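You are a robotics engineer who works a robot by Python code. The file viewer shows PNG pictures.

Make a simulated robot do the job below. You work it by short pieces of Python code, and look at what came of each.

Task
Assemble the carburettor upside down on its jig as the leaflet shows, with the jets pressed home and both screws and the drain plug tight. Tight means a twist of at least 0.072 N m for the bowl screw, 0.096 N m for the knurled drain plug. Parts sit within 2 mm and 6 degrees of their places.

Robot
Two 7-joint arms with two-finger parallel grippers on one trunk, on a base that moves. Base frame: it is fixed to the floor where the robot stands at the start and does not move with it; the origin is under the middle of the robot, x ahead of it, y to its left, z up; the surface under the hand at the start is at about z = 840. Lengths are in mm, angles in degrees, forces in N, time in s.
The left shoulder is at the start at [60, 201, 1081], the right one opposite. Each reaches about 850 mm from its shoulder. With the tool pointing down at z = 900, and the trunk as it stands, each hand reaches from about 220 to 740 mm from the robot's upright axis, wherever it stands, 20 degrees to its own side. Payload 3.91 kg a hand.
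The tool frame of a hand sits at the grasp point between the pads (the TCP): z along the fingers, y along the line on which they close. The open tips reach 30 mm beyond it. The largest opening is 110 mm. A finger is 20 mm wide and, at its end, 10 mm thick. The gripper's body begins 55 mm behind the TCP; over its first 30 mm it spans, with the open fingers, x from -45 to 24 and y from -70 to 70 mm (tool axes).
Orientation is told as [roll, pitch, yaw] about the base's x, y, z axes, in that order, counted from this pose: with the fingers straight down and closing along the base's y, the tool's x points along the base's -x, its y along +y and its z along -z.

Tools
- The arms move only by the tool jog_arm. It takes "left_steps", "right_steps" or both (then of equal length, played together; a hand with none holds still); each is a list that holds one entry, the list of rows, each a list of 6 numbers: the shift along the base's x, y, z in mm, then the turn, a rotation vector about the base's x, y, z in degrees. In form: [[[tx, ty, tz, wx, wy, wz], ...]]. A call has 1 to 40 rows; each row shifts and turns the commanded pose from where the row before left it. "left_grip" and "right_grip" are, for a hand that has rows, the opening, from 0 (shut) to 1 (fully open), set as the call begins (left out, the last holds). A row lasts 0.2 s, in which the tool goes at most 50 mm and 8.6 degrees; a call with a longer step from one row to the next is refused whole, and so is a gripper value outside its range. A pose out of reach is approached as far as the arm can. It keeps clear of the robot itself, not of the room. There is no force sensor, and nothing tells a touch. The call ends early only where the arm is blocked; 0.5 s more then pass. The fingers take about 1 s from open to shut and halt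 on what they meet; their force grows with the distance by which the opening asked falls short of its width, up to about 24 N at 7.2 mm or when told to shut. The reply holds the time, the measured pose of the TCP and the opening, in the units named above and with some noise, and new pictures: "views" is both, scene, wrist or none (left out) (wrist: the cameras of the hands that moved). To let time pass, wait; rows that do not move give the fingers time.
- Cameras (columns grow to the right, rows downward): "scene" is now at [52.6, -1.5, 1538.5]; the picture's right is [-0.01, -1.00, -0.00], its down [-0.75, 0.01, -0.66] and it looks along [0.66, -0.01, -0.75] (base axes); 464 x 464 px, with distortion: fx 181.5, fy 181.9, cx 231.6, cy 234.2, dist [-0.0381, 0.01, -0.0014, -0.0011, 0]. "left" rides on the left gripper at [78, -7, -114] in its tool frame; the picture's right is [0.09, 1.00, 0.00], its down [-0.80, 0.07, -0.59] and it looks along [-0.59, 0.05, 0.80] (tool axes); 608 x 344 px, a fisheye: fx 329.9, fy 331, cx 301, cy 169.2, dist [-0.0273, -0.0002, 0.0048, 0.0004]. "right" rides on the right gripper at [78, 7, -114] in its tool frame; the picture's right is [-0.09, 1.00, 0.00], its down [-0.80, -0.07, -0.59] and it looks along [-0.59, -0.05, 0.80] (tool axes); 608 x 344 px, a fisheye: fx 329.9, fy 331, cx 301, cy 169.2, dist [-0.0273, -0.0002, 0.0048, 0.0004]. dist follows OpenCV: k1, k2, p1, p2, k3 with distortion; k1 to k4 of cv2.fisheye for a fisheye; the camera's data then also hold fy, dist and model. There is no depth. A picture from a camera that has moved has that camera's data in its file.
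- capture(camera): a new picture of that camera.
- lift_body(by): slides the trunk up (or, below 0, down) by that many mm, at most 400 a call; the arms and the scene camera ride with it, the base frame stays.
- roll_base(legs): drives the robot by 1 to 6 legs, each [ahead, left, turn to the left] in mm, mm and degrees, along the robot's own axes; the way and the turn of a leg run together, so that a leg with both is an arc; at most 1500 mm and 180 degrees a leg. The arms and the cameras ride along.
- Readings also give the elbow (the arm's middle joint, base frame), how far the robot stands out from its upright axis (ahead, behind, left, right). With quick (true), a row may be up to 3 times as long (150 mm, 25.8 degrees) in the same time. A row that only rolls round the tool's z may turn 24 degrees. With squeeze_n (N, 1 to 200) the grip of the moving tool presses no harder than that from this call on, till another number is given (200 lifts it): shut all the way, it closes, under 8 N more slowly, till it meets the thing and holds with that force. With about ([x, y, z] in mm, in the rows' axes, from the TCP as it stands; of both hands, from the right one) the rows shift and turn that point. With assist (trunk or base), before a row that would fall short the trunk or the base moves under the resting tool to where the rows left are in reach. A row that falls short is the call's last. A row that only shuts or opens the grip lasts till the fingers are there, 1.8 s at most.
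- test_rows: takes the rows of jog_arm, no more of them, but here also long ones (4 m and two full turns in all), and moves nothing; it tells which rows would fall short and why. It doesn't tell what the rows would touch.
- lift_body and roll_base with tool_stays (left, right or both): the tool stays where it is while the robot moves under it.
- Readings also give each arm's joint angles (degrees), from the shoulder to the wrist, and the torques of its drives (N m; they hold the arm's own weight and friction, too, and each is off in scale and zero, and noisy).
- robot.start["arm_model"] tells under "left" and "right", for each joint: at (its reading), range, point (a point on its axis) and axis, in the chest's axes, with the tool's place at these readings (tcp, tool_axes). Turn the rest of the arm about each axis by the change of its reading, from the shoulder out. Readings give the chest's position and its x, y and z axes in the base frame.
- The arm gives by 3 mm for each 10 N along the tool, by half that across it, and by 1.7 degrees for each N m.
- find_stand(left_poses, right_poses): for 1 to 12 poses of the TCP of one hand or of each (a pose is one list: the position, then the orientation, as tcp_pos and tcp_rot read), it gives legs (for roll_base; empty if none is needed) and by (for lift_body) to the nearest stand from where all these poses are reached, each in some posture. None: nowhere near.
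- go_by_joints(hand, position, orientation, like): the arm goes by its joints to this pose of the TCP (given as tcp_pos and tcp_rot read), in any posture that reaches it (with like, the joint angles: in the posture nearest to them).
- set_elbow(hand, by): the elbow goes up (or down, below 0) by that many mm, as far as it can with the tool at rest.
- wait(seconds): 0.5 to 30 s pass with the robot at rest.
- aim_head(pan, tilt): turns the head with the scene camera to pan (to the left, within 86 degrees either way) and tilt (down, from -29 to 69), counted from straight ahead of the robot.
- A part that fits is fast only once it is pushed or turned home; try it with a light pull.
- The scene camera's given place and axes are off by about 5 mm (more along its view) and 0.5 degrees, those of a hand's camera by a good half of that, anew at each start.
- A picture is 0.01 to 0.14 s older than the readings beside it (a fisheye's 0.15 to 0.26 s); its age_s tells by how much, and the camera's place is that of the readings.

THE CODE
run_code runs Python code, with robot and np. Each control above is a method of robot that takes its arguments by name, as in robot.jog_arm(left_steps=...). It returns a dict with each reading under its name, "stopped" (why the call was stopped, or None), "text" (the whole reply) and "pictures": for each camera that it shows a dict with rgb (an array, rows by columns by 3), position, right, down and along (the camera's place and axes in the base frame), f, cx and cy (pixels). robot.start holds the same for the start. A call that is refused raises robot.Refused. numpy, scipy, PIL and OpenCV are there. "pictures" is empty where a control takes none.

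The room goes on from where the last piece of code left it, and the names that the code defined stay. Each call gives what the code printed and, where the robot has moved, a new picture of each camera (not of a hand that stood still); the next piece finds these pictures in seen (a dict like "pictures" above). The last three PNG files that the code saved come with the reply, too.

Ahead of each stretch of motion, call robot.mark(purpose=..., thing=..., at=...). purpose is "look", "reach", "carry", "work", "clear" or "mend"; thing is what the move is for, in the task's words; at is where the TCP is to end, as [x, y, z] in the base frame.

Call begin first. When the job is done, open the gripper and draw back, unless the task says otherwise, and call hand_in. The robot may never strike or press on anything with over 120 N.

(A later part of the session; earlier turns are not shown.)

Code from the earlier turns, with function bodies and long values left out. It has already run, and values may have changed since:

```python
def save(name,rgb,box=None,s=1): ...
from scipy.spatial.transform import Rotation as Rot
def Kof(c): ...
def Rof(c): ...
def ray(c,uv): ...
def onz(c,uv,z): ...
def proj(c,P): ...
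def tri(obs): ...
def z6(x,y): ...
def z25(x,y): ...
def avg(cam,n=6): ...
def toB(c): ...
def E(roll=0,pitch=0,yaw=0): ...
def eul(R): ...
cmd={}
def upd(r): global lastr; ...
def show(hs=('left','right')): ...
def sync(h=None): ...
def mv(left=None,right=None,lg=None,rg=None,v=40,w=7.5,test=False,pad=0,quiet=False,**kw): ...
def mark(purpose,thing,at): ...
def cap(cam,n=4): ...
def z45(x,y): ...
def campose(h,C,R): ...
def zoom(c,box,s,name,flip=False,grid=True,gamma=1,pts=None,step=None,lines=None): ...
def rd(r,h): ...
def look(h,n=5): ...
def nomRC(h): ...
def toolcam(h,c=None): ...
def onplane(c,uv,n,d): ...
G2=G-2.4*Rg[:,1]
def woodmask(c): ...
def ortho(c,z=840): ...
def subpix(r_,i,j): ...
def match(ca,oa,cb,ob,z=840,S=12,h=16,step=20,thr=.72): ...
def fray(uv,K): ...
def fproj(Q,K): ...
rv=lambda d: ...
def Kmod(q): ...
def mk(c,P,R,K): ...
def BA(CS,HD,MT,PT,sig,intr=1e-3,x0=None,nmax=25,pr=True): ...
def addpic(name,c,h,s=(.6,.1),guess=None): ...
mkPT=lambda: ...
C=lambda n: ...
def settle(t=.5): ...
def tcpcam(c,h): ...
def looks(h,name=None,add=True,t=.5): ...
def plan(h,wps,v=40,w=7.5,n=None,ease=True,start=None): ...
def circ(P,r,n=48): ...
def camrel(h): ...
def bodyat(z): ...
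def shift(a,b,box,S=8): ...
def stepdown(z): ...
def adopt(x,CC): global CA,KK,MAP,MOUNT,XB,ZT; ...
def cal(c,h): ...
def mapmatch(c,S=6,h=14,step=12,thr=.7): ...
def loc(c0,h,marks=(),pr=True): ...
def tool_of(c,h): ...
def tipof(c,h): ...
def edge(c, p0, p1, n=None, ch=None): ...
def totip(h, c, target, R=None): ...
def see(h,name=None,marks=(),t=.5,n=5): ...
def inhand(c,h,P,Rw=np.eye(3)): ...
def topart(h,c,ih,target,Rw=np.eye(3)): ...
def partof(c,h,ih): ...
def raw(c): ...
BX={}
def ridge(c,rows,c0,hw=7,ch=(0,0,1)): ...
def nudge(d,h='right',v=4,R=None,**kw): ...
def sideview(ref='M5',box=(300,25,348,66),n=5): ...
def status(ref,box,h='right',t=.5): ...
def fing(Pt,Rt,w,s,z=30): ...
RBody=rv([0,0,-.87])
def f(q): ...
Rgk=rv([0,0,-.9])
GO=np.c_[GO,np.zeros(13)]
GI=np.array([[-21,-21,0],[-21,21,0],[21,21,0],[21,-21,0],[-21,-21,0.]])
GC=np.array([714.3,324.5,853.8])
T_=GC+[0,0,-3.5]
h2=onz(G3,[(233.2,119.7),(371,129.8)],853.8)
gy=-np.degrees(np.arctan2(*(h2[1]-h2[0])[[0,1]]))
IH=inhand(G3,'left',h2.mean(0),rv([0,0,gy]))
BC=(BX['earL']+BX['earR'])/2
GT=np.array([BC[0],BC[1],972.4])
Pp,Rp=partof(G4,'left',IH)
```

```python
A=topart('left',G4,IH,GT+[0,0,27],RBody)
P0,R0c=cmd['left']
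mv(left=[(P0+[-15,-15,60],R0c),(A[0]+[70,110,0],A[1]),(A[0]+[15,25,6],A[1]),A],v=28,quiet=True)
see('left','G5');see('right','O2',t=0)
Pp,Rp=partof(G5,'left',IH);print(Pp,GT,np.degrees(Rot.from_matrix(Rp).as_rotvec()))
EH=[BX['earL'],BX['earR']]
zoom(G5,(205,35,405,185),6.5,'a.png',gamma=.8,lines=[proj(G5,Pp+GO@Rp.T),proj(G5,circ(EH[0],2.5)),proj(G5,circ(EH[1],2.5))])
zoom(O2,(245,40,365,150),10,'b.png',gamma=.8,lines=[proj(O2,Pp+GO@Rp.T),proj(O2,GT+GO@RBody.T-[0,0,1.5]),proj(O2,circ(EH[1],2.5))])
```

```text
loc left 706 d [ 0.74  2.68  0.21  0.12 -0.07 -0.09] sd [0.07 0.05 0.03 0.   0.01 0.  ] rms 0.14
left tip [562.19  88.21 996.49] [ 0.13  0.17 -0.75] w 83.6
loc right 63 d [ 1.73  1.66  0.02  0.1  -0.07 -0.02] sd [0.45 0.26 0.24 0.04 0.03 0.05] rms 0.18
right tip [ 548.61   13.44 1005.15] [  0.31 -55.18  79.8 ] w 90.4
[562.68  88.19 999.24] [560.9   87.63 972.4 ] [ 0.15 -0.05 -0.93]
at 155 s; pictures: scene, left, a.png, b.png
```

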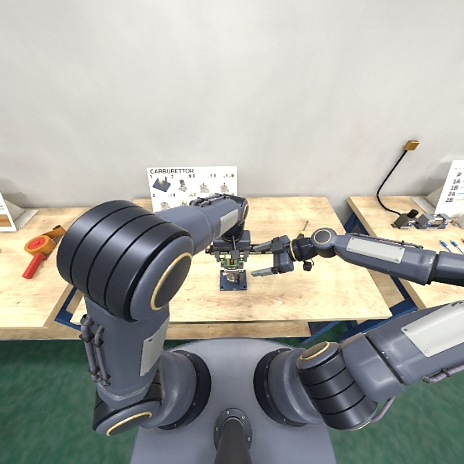

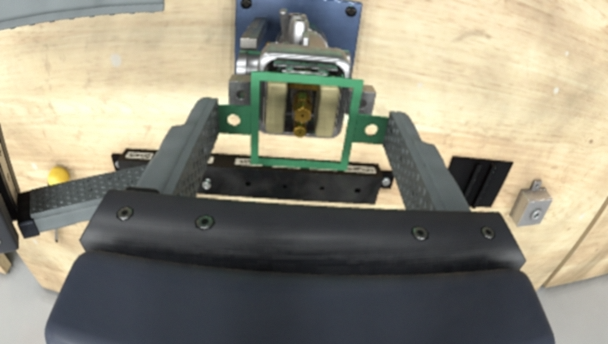

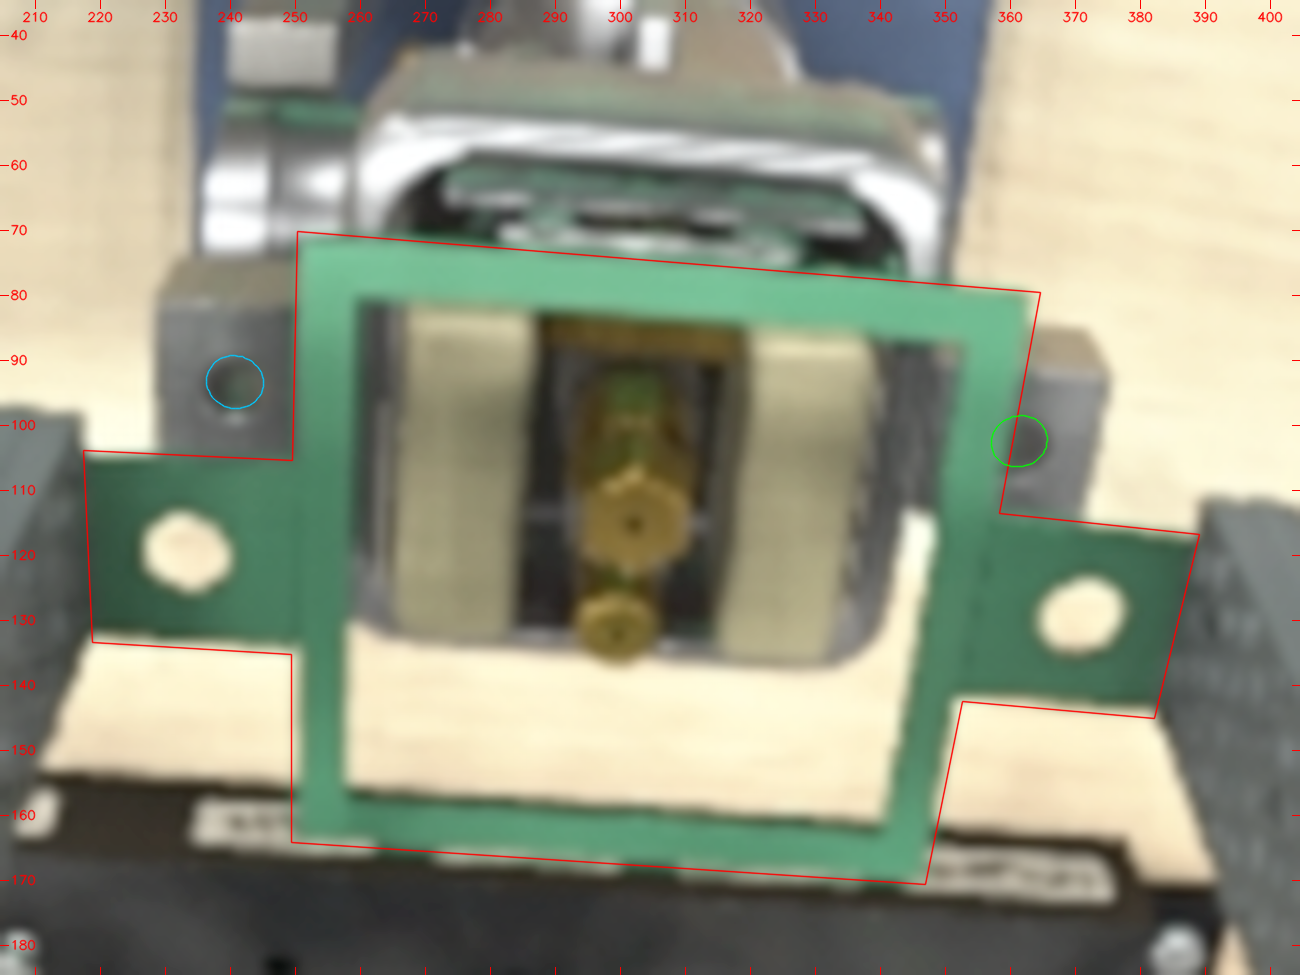

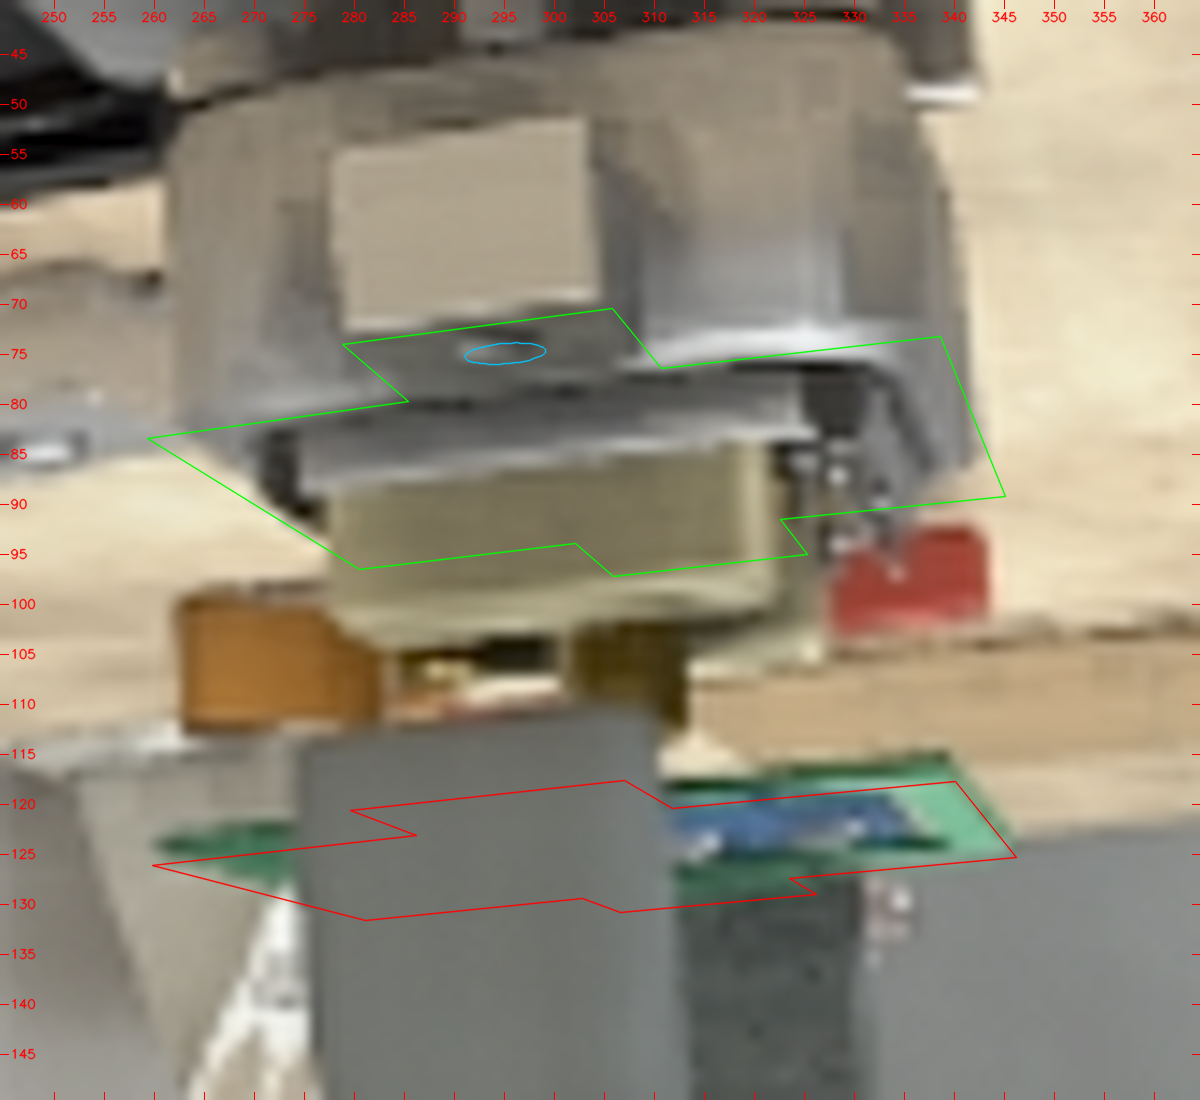

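```python
Pt_,Rt_=tool_of(G5,'left');zc=partof(G5,'left',IH)[0][2]
h2=onz(G5,[(233.3,119.4),(370.8,129.4)],zc);gy=-np.degrees(np.arctan2(*(h2[1]-h2[0])[[0,1]]));print(h2,gy)
IH=inhand(G5,'left',h2.mean(0),rv([.15,-.05,gy]))
mv(left=[topart('left',G5,IH,GT+[0,0,19],RBody),topart('left',G5,IH,GT+[0,0,10],RBody)],v=5,quiet=True)
EM=[(BX['earR'],(294.3,73.3))]
def obs(name=None):
    c=loc(look('right',5),'right',marks=[(BX['earR']+[.1,-7.35,0]+[-8,0,0],(304.3,68.7)),(BX['earR']+[.1,-7.35,0]+[8,0,0],(279,72.5))][:0],pr=False)
    R=Rof(c);d=np.linalg.norm(BX['earR']-c['position'])
    s=shift(O1,c,(268,42,312,68))[:2]+np.array([291.6,70.6])-proj(c,BX['earR']+[-.1,-7.35,0])
    return mk(c,c['position']-R@np.array([s[0],s[1],0])*d/331,R,KK['right'])
see('left','G6');O3=obs()
Pp,Rp=partof(G6,'left',IH);print(Pp,GT,np.degrees(Rot.from_matrix(Rp).as_rotvec()))
zoom(G6,(205,45,405,185),6.5,'a.png',gamma=.8,lines=[proj(G6,Pp+GI@Rp.T),proj(G6,circ(EH[0],2.5)),proj(G6,circ(EH[1],2.5))])
zoom(O3,(245,40,365,130),10,'b.png',gamma=.8,lines=[proj(O3,Pp+GO@Rp.T),proj(O3,GT+GO@RBody.T-[0,0,1.5]),proj(O3,circ(EH[1],2.5))])
```

```text
[[561.9   54.   999.24]
 [563.06 122.34 999.24]] -0.9677949724243007
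loc left 657 d [-1.02  2.93 -0.14  0.05 -0.    0.03] sd [0.07 0.05 0.04 0.   0.01 0.  ] rms 0.13
left tip [560.39  87.34 979.47] [ 0.13  0.15 -0.74] w 83.6
[560.68  87.29 982.21] [560.9   87.63 972.4 ] [ 0.15 -0.06 -0.96]
at 157 s; pictures: scene, left, a.png, b.png
```

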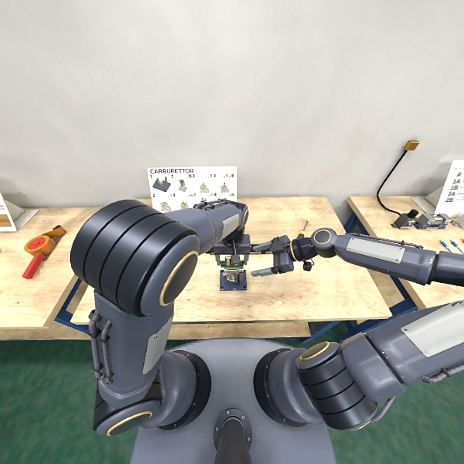

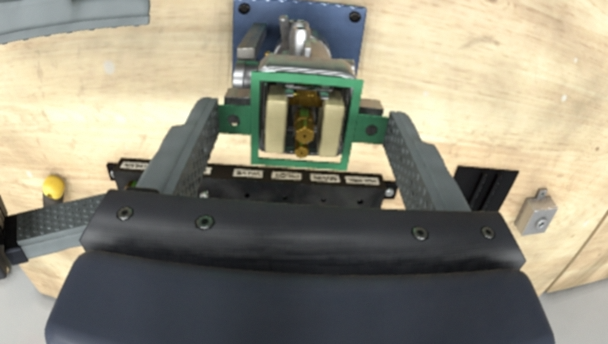

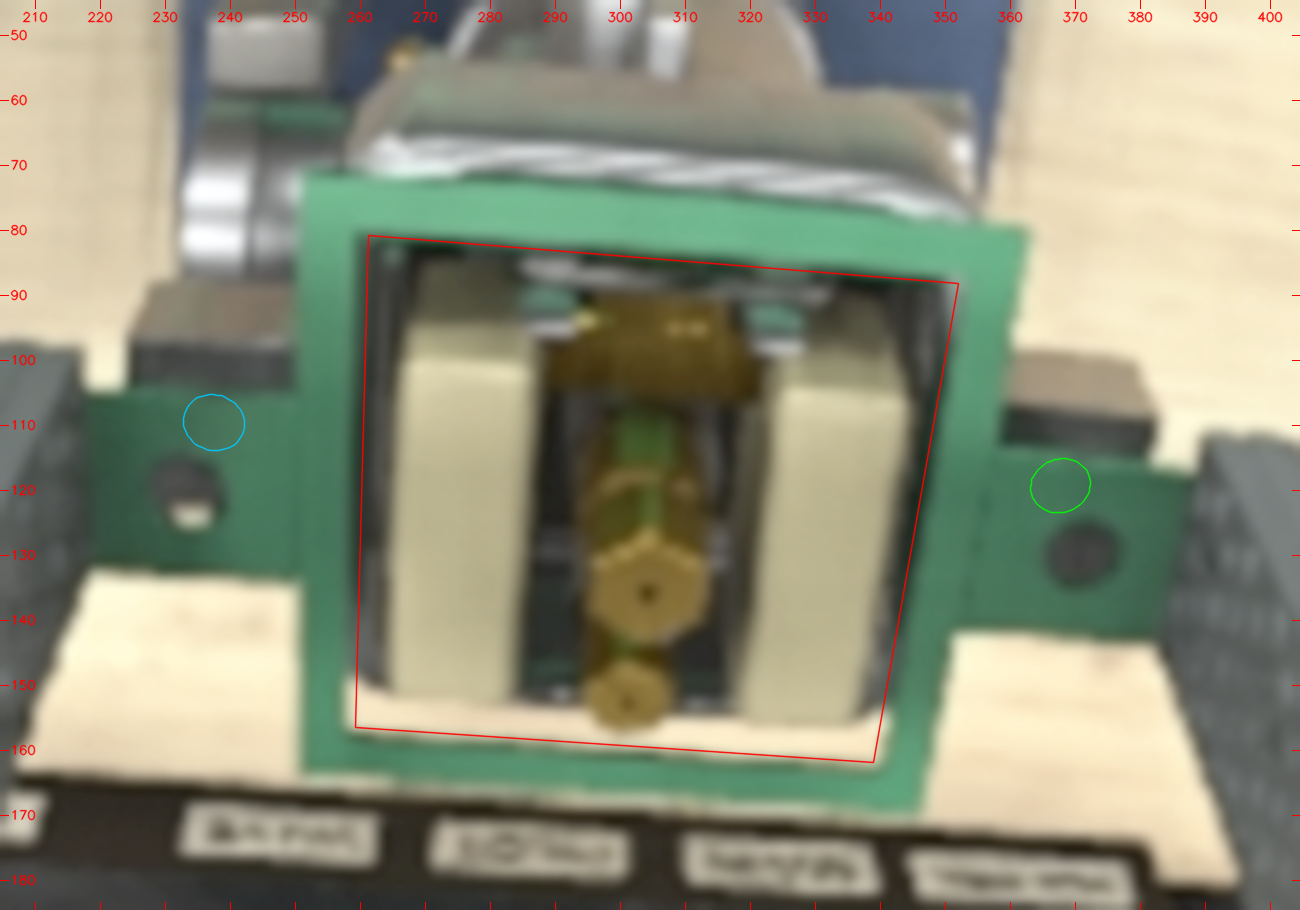

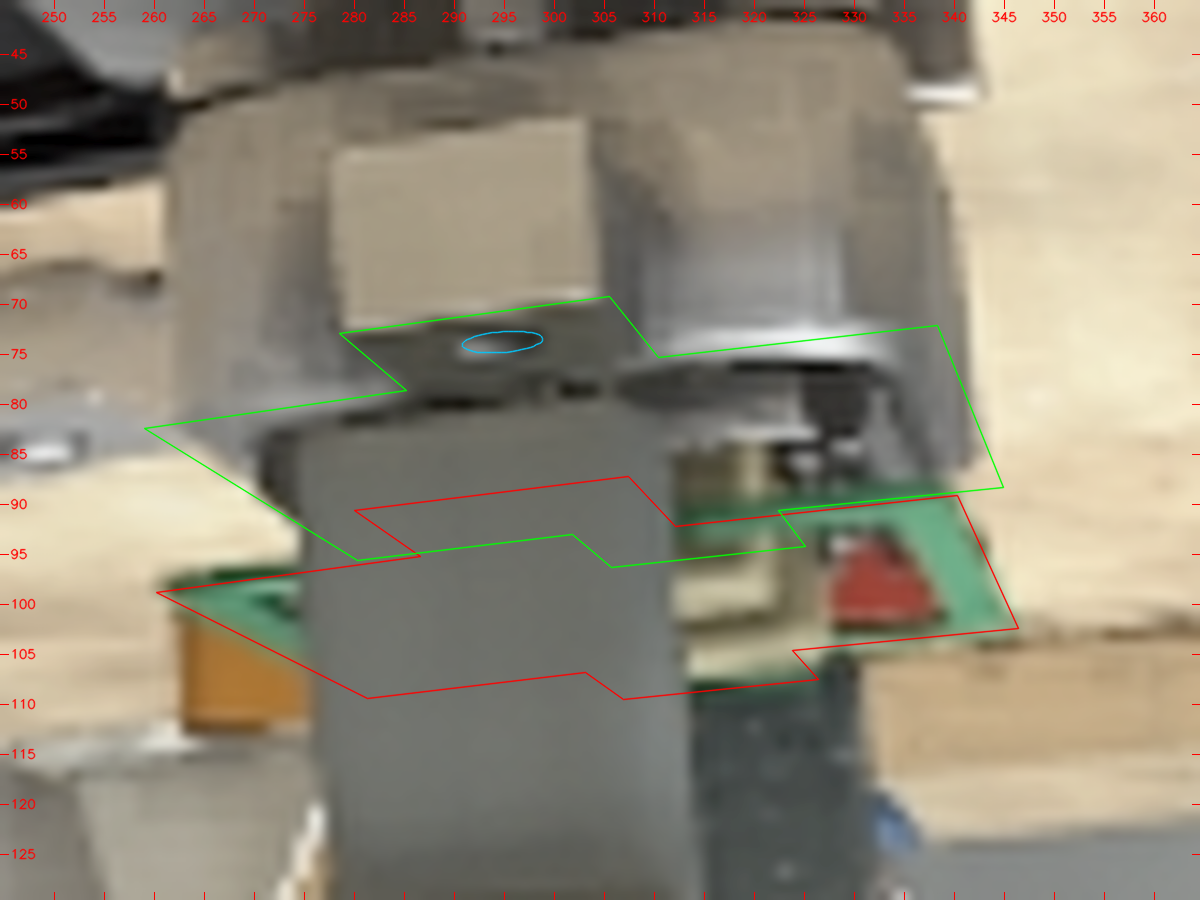

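```python
gb=(246,66,366,95)
print('cmd-true',cmd['left'][0]-tool_of(G6,'left')[0])
nudge([.25,.35,-5.5],h='left',v=2);c=status(G6,gb,'left');print(partof(c,'left',IH)[0])
Pp=partof(c,'left',IH)[0];e=GT-Pp
nudge([e[0]*.7,e[1]*.7,e[2]-.9],h='left',v=1.5);c=status(G6,gb,'left');G7=c;O4=obs()
Pp,Rp=partof(c,'left',IH);print(Pp)
zoom(c,(205,45,405,185),6.5,'a.png',gamma=.8,lines=[proj(c,Pp+GI@Rp.T),proj(c,circ(EH[0],2.5)),proj(c,circ(EH[1],2.5))])
zoom(O4,(245,40,365,130),10,'b.png',gamma=.8,lines=[proj(O4,GT+GO@RBody.T-[0,0,1.5])])
```

```text
cmd-true [ 1.01 -1.4  -2.21]
tip [559.58  87.54 973.91] [ 0.06  0.08 -0.74] cmd-true [ 2.11 -1.29 -2.14] slip [ 1.02 -0.89  0.69] w 83.6 tau [-2.35, -7.72, -1.81, -4.89, -0.02, 0.06, -0.01]
[559.87  87.5  976.65]
tip [560.95  87.53 971.03] [ 0.23  0.16 -0.71] cmd-true [ 1.42 -1.1  -4.41] slip [ 1.6  -1.83  0.64] w 83.7 tau [-2.17, -6.93, -1.45, -4.6, 0.13, -0.09, -0.02]
[561.24  87.48 973.77]
at 160 s; pictures: scene, left, a.png, b.png
```

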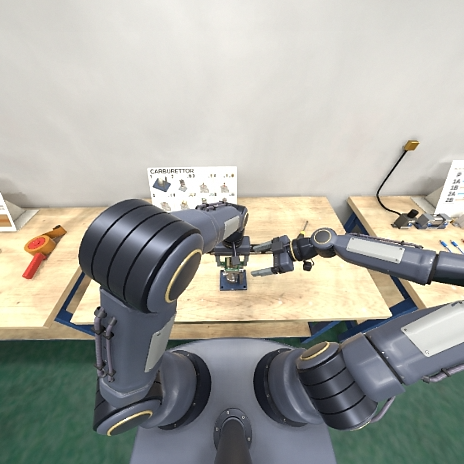

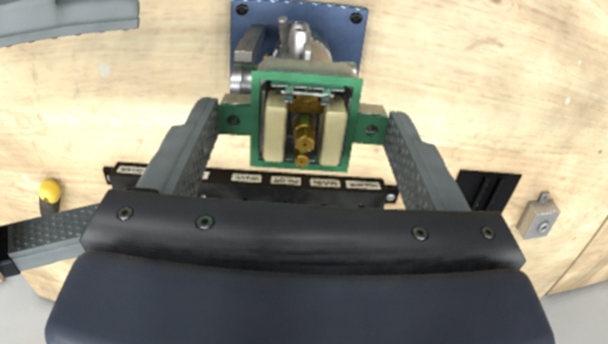

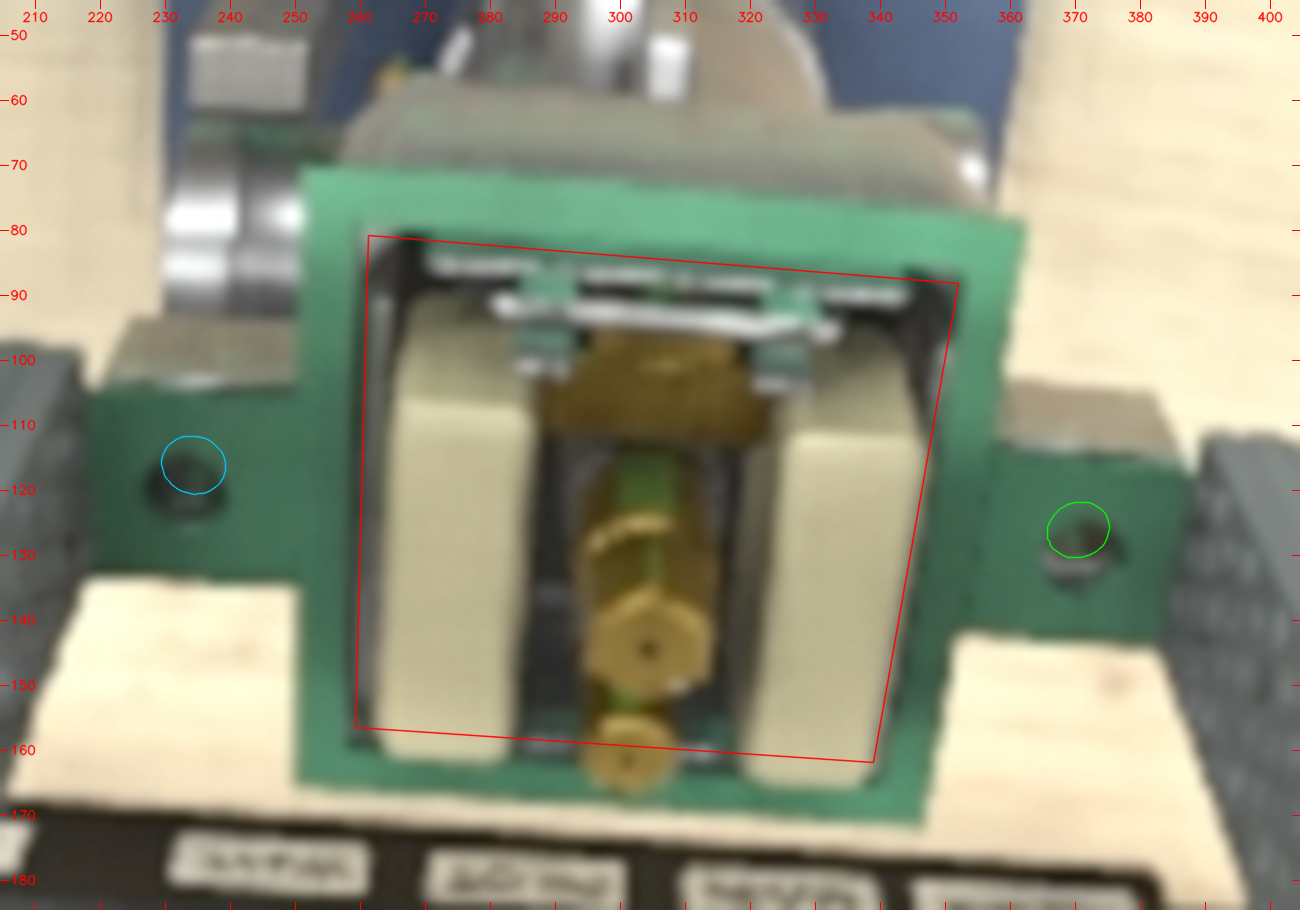

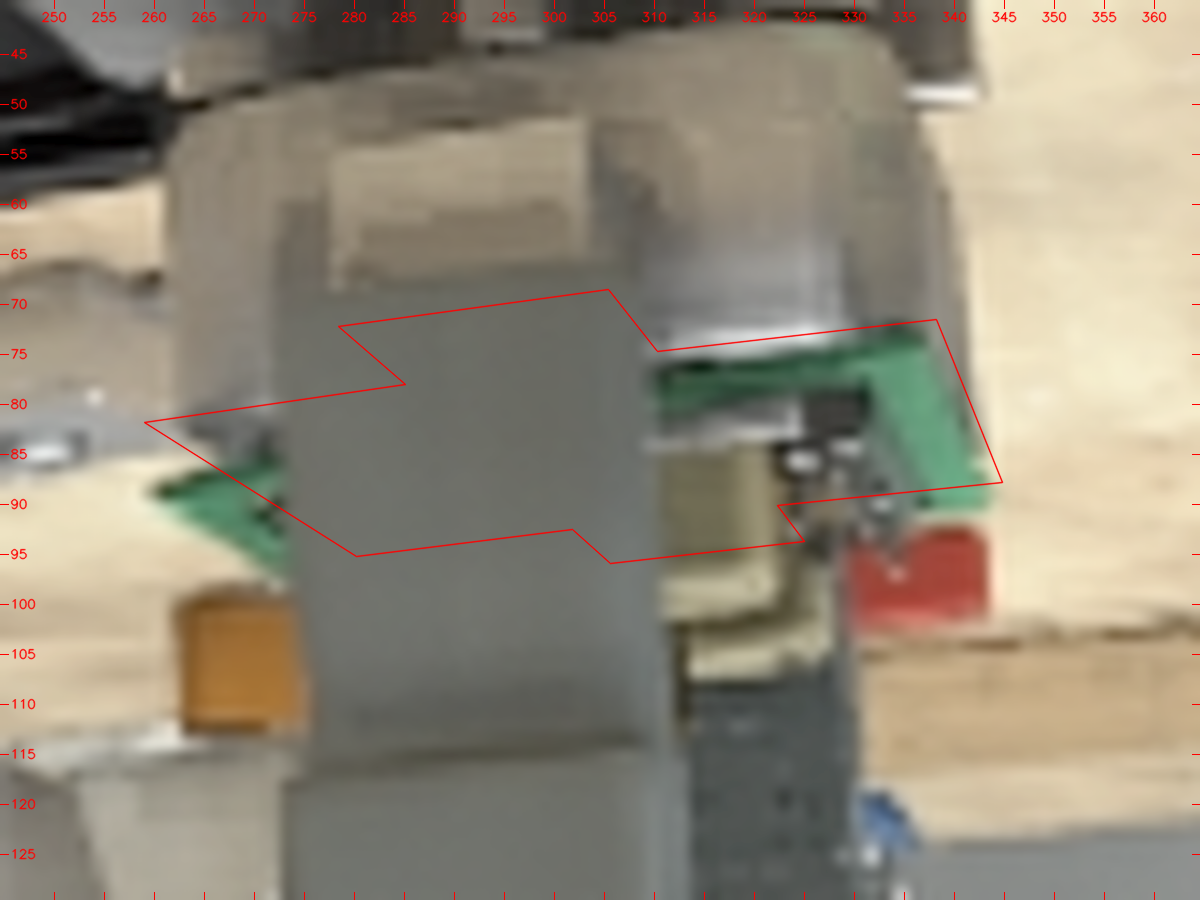

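```python
for z in (975,):
    print('rim near',onz(C('T1'),[(270,37),(320,33.2)],z),'far',onz(C('T1'),[(280,109.6),(320,106)],z),onz(Q6,[(292,72),(340,68.5)],z))
zoom(G7,(250,140,350,180),14,'a.png',gamma=.6);zoom(G7,(250,60,360,105),13,'b.png',gamma=.7)
print(onz(G7,[(290,160.5),(315,162.5)],976),onz(G7,[(290,168),(315,170)],976.5),onz(G7,[(300,72.3),(266,80.5)],972.3))
```

```text
rim near [[540.68  76.13 975.  ]
 [541.37 100.84 975.  ]] far [[581.69  75.85 975.  ]
 [581.8   97.67 975.  ]] [[582.11  73.18 975.  ]
 [582.67  98.68 975.  ]]
[[581.89  82.34 976.  ]
 [582.33  95.32 976.  ]] [[586.3   82.57 976.5 ]
 [586.77  95.73 976.5 ]] [[535.28  84.29 972.3 ]
 [540.21  68.92 972.3 ]]
at 160 s; pictures: a.png, b.png
```

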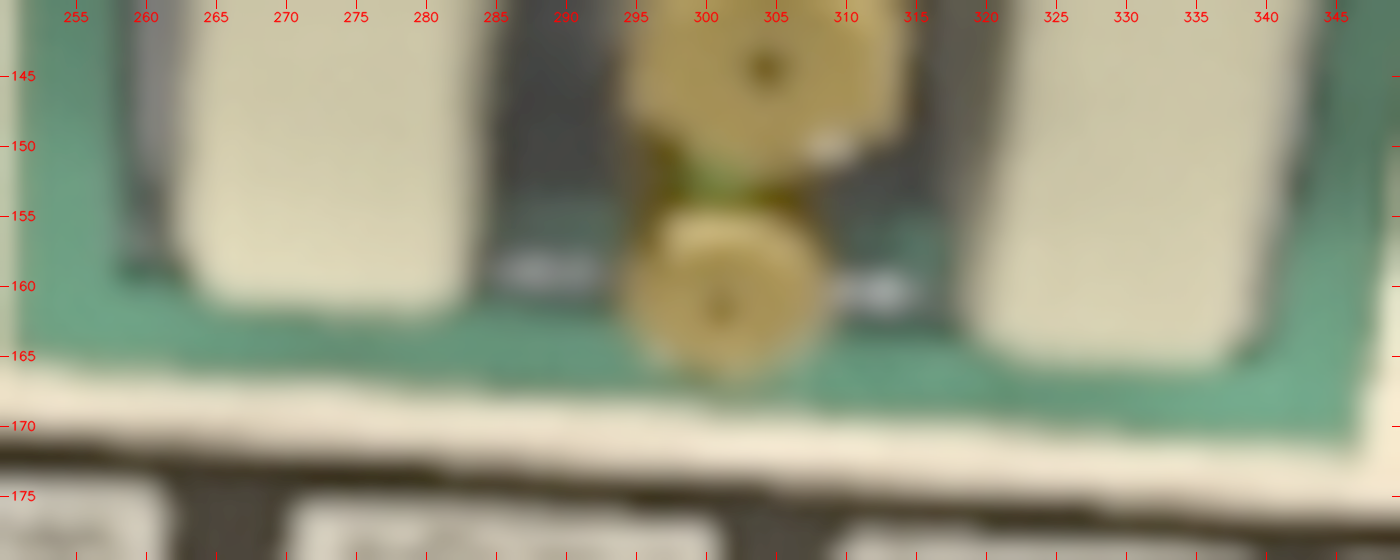

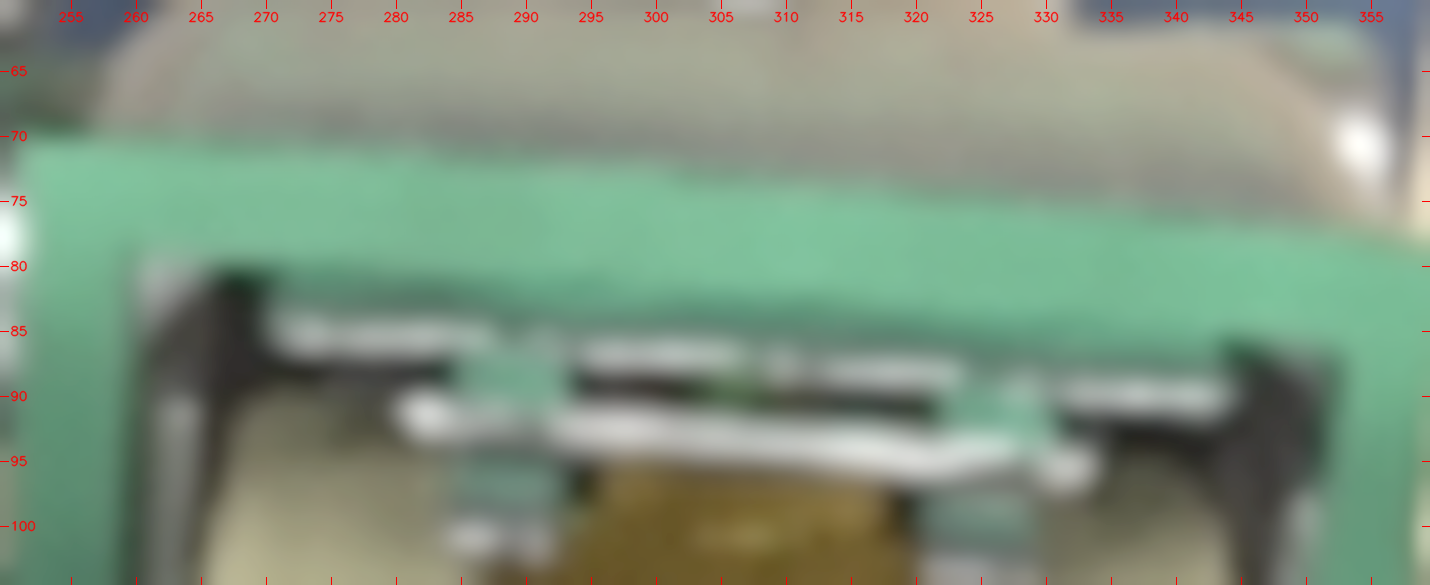

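```python
mark('mend','gasket',cmd['left'][0]+[.8,0,1.5])
nudge([.8,0,1.6],h='left',v=2);c=status(G7,(246,66,366,80),'left');O5=obs()
zoom(c,(205,45,405,185),6.5,'a.png',gamma=.8)
zoom(O5,(245,40,365,130),10,'b.png',gamma=.8)
```

```text
tip [560.93  87.57 971.04] [ 0.22  0.14 -0.72] cmd-true [ 2.25 -1.14 -2.83] slip [-0.04 -0.02  1.  ] w 83.6 tau [-2.26, -7.95, -1.91, -4.7, -0.02, 0.0, -0.03]
at 161 s; pictures: scene, a.png, b.png
```

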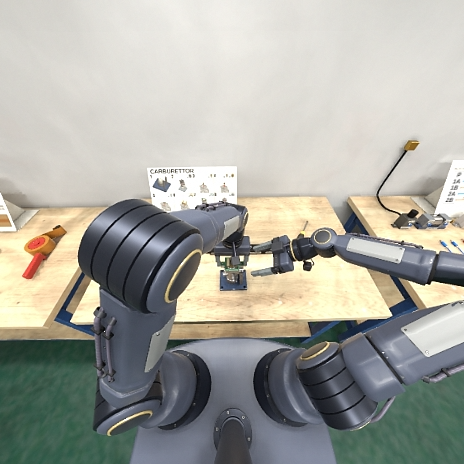

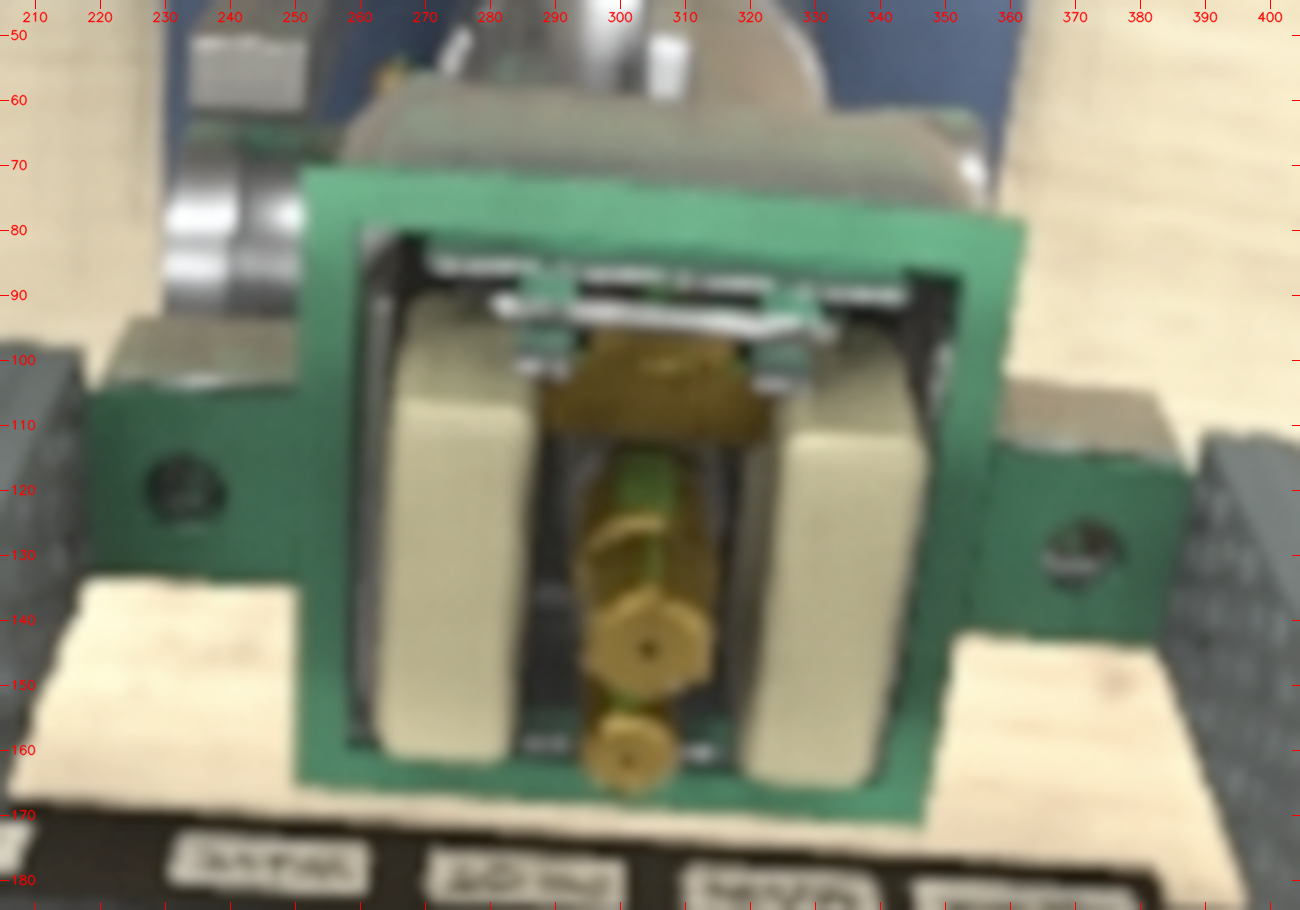

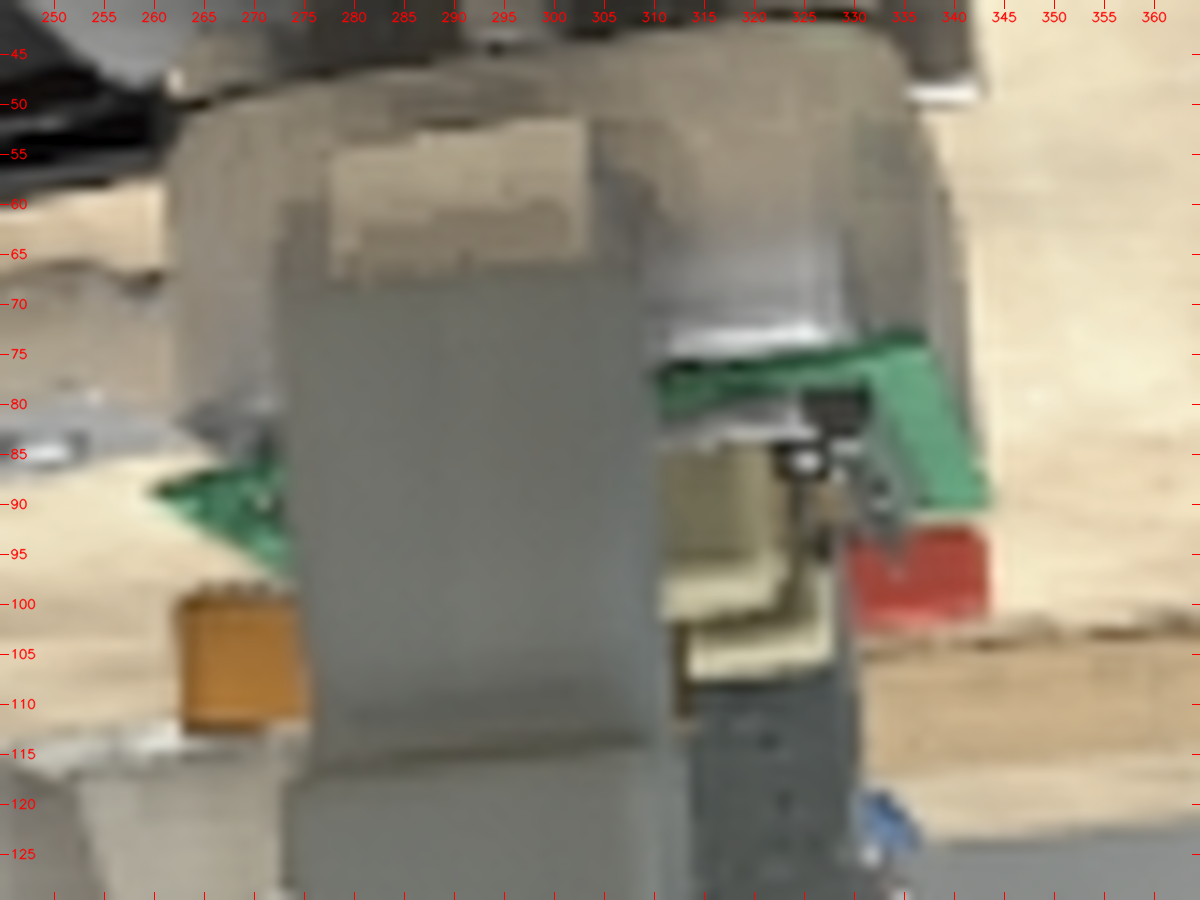

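```python
mark('clear','gasket',cmd['left'][0]+[0,0,1])
nudge([-.5,0,.8],h='left',lg=92,pad=2,squeeze_n=200);c=status(G7,(246,66,366,80),'left');O6=obs();G8=c
zoom(c,(205,45,405,185),6.5,'a.png',gamma=.8)
zoom(O6,(245,40,365,130),10,'b.png',gamma=.8)
```

```text
tip [561.02  88.67 970.89] [ 0.27  0.21 -0.71] cmd-true [ 1.63 -2.22 -1.87] slip [-1.83 -0.07  0.98] w 91.4 tau [-2.58, -8.29, -1.91, -5.37, 0.0, 0.07, -0.01]
at 164 s; pictures: scene, left, a.png, b.png
```

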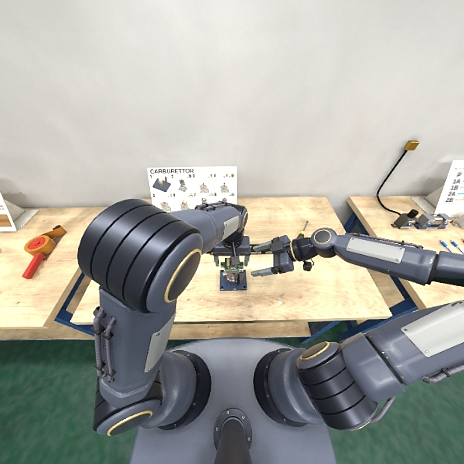

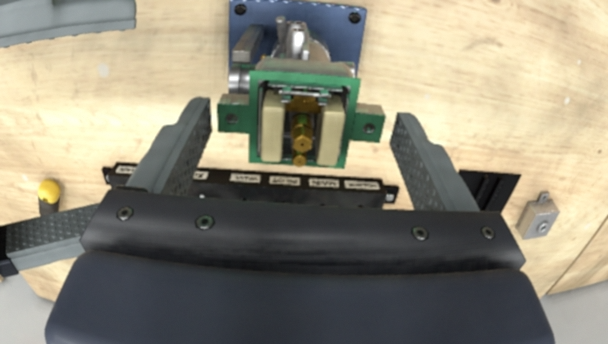

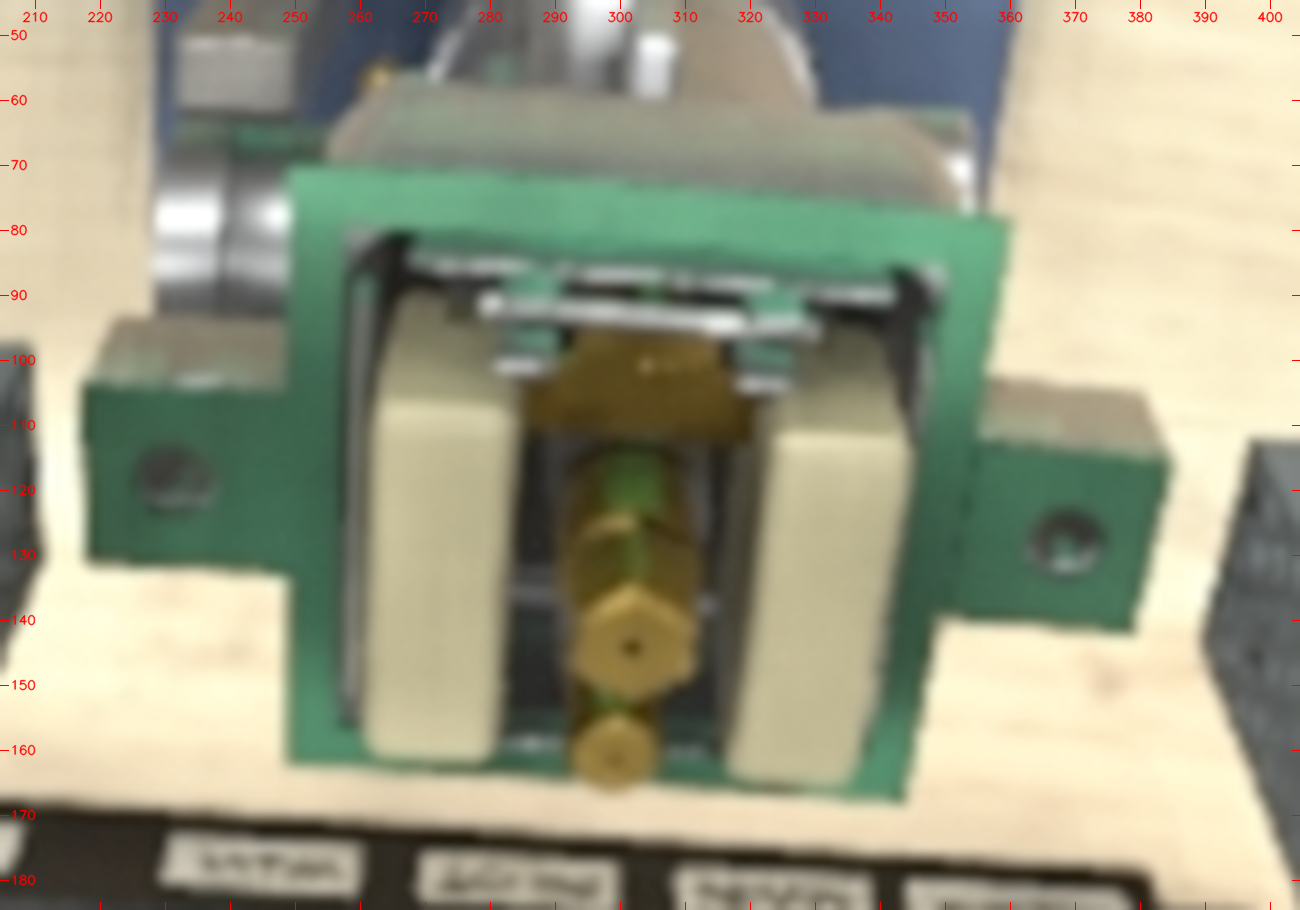

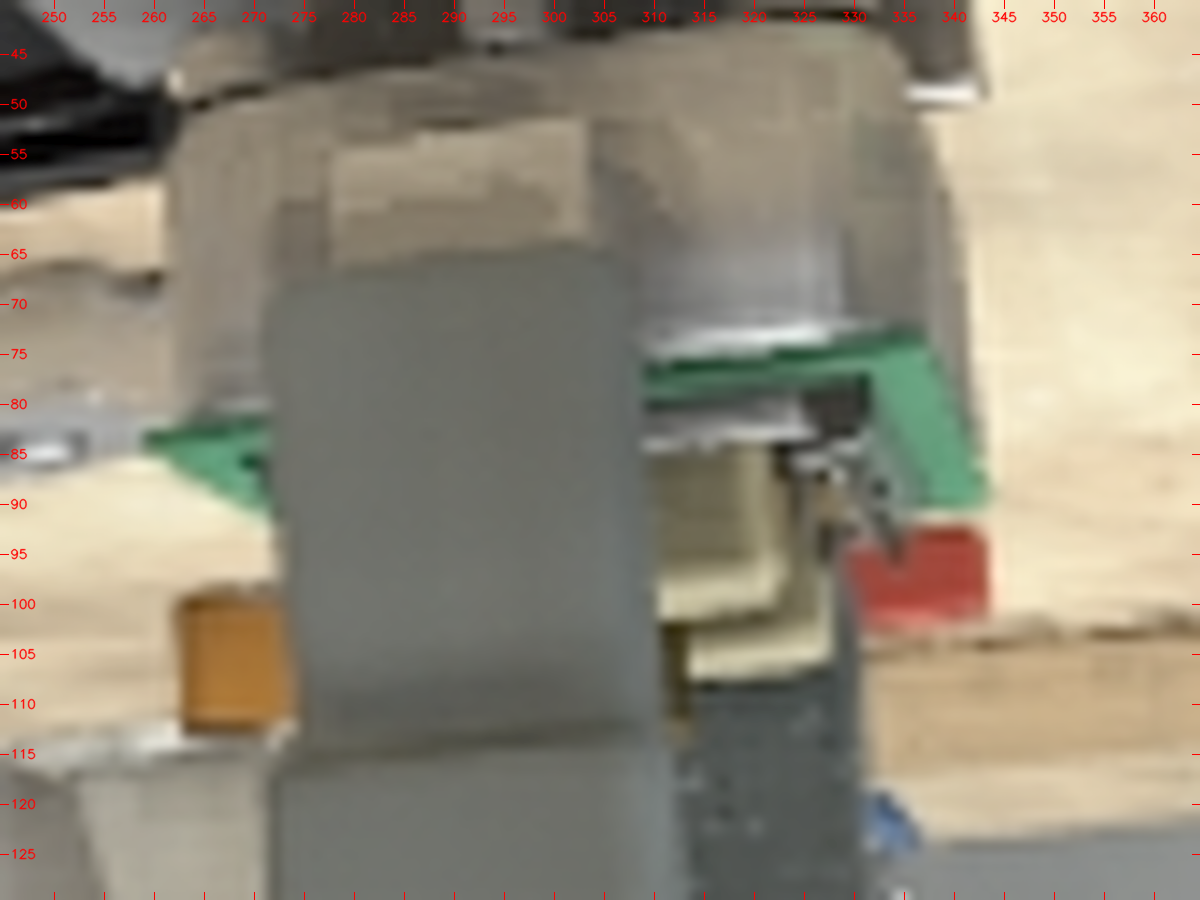

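```python
BW=np.array([743.,442.9,869.8]);byaw=4.8-90
A=totip('left',G8,BW+[0,0,22],E(0,0,byaw))
P0,R0c=cmd['left']
pl_=[(P0+[0,0,36],R0c),(P0+[50,110,38],E(0,0,-28)),(A[0]+[-15,-30,55],E(0,0,-80)),A]
mv(left=pl_,test=True)
mark('reach','bowl',A[0]-[0,0,35])
mv(left=pl_[:1],v=18,quiet=True)
mv(left=pl_[1:],lg=68,v=38,w=8,quiet=True)
see('left','W1');O7=obs()
zoom(W1,(205,20,405,170),6.5,'a.png',gamma=.9);zoom(O7,(245,40,365,130),10,'b.png',gamma=.8)
```

```text
every row is in reach
loc left 202 d [ 1.79 -0.28  0.57 -0.11 -0.08 -0.13] sd [0.12 0.14 0.1  0.03 0.03 0.02] rms 0.16
left tip [741.46 440.78 892.51] [ -0.59  -0.35 -85.18] w 67.4
at 169 s; pictures: scene, left, a.png, b.png
```

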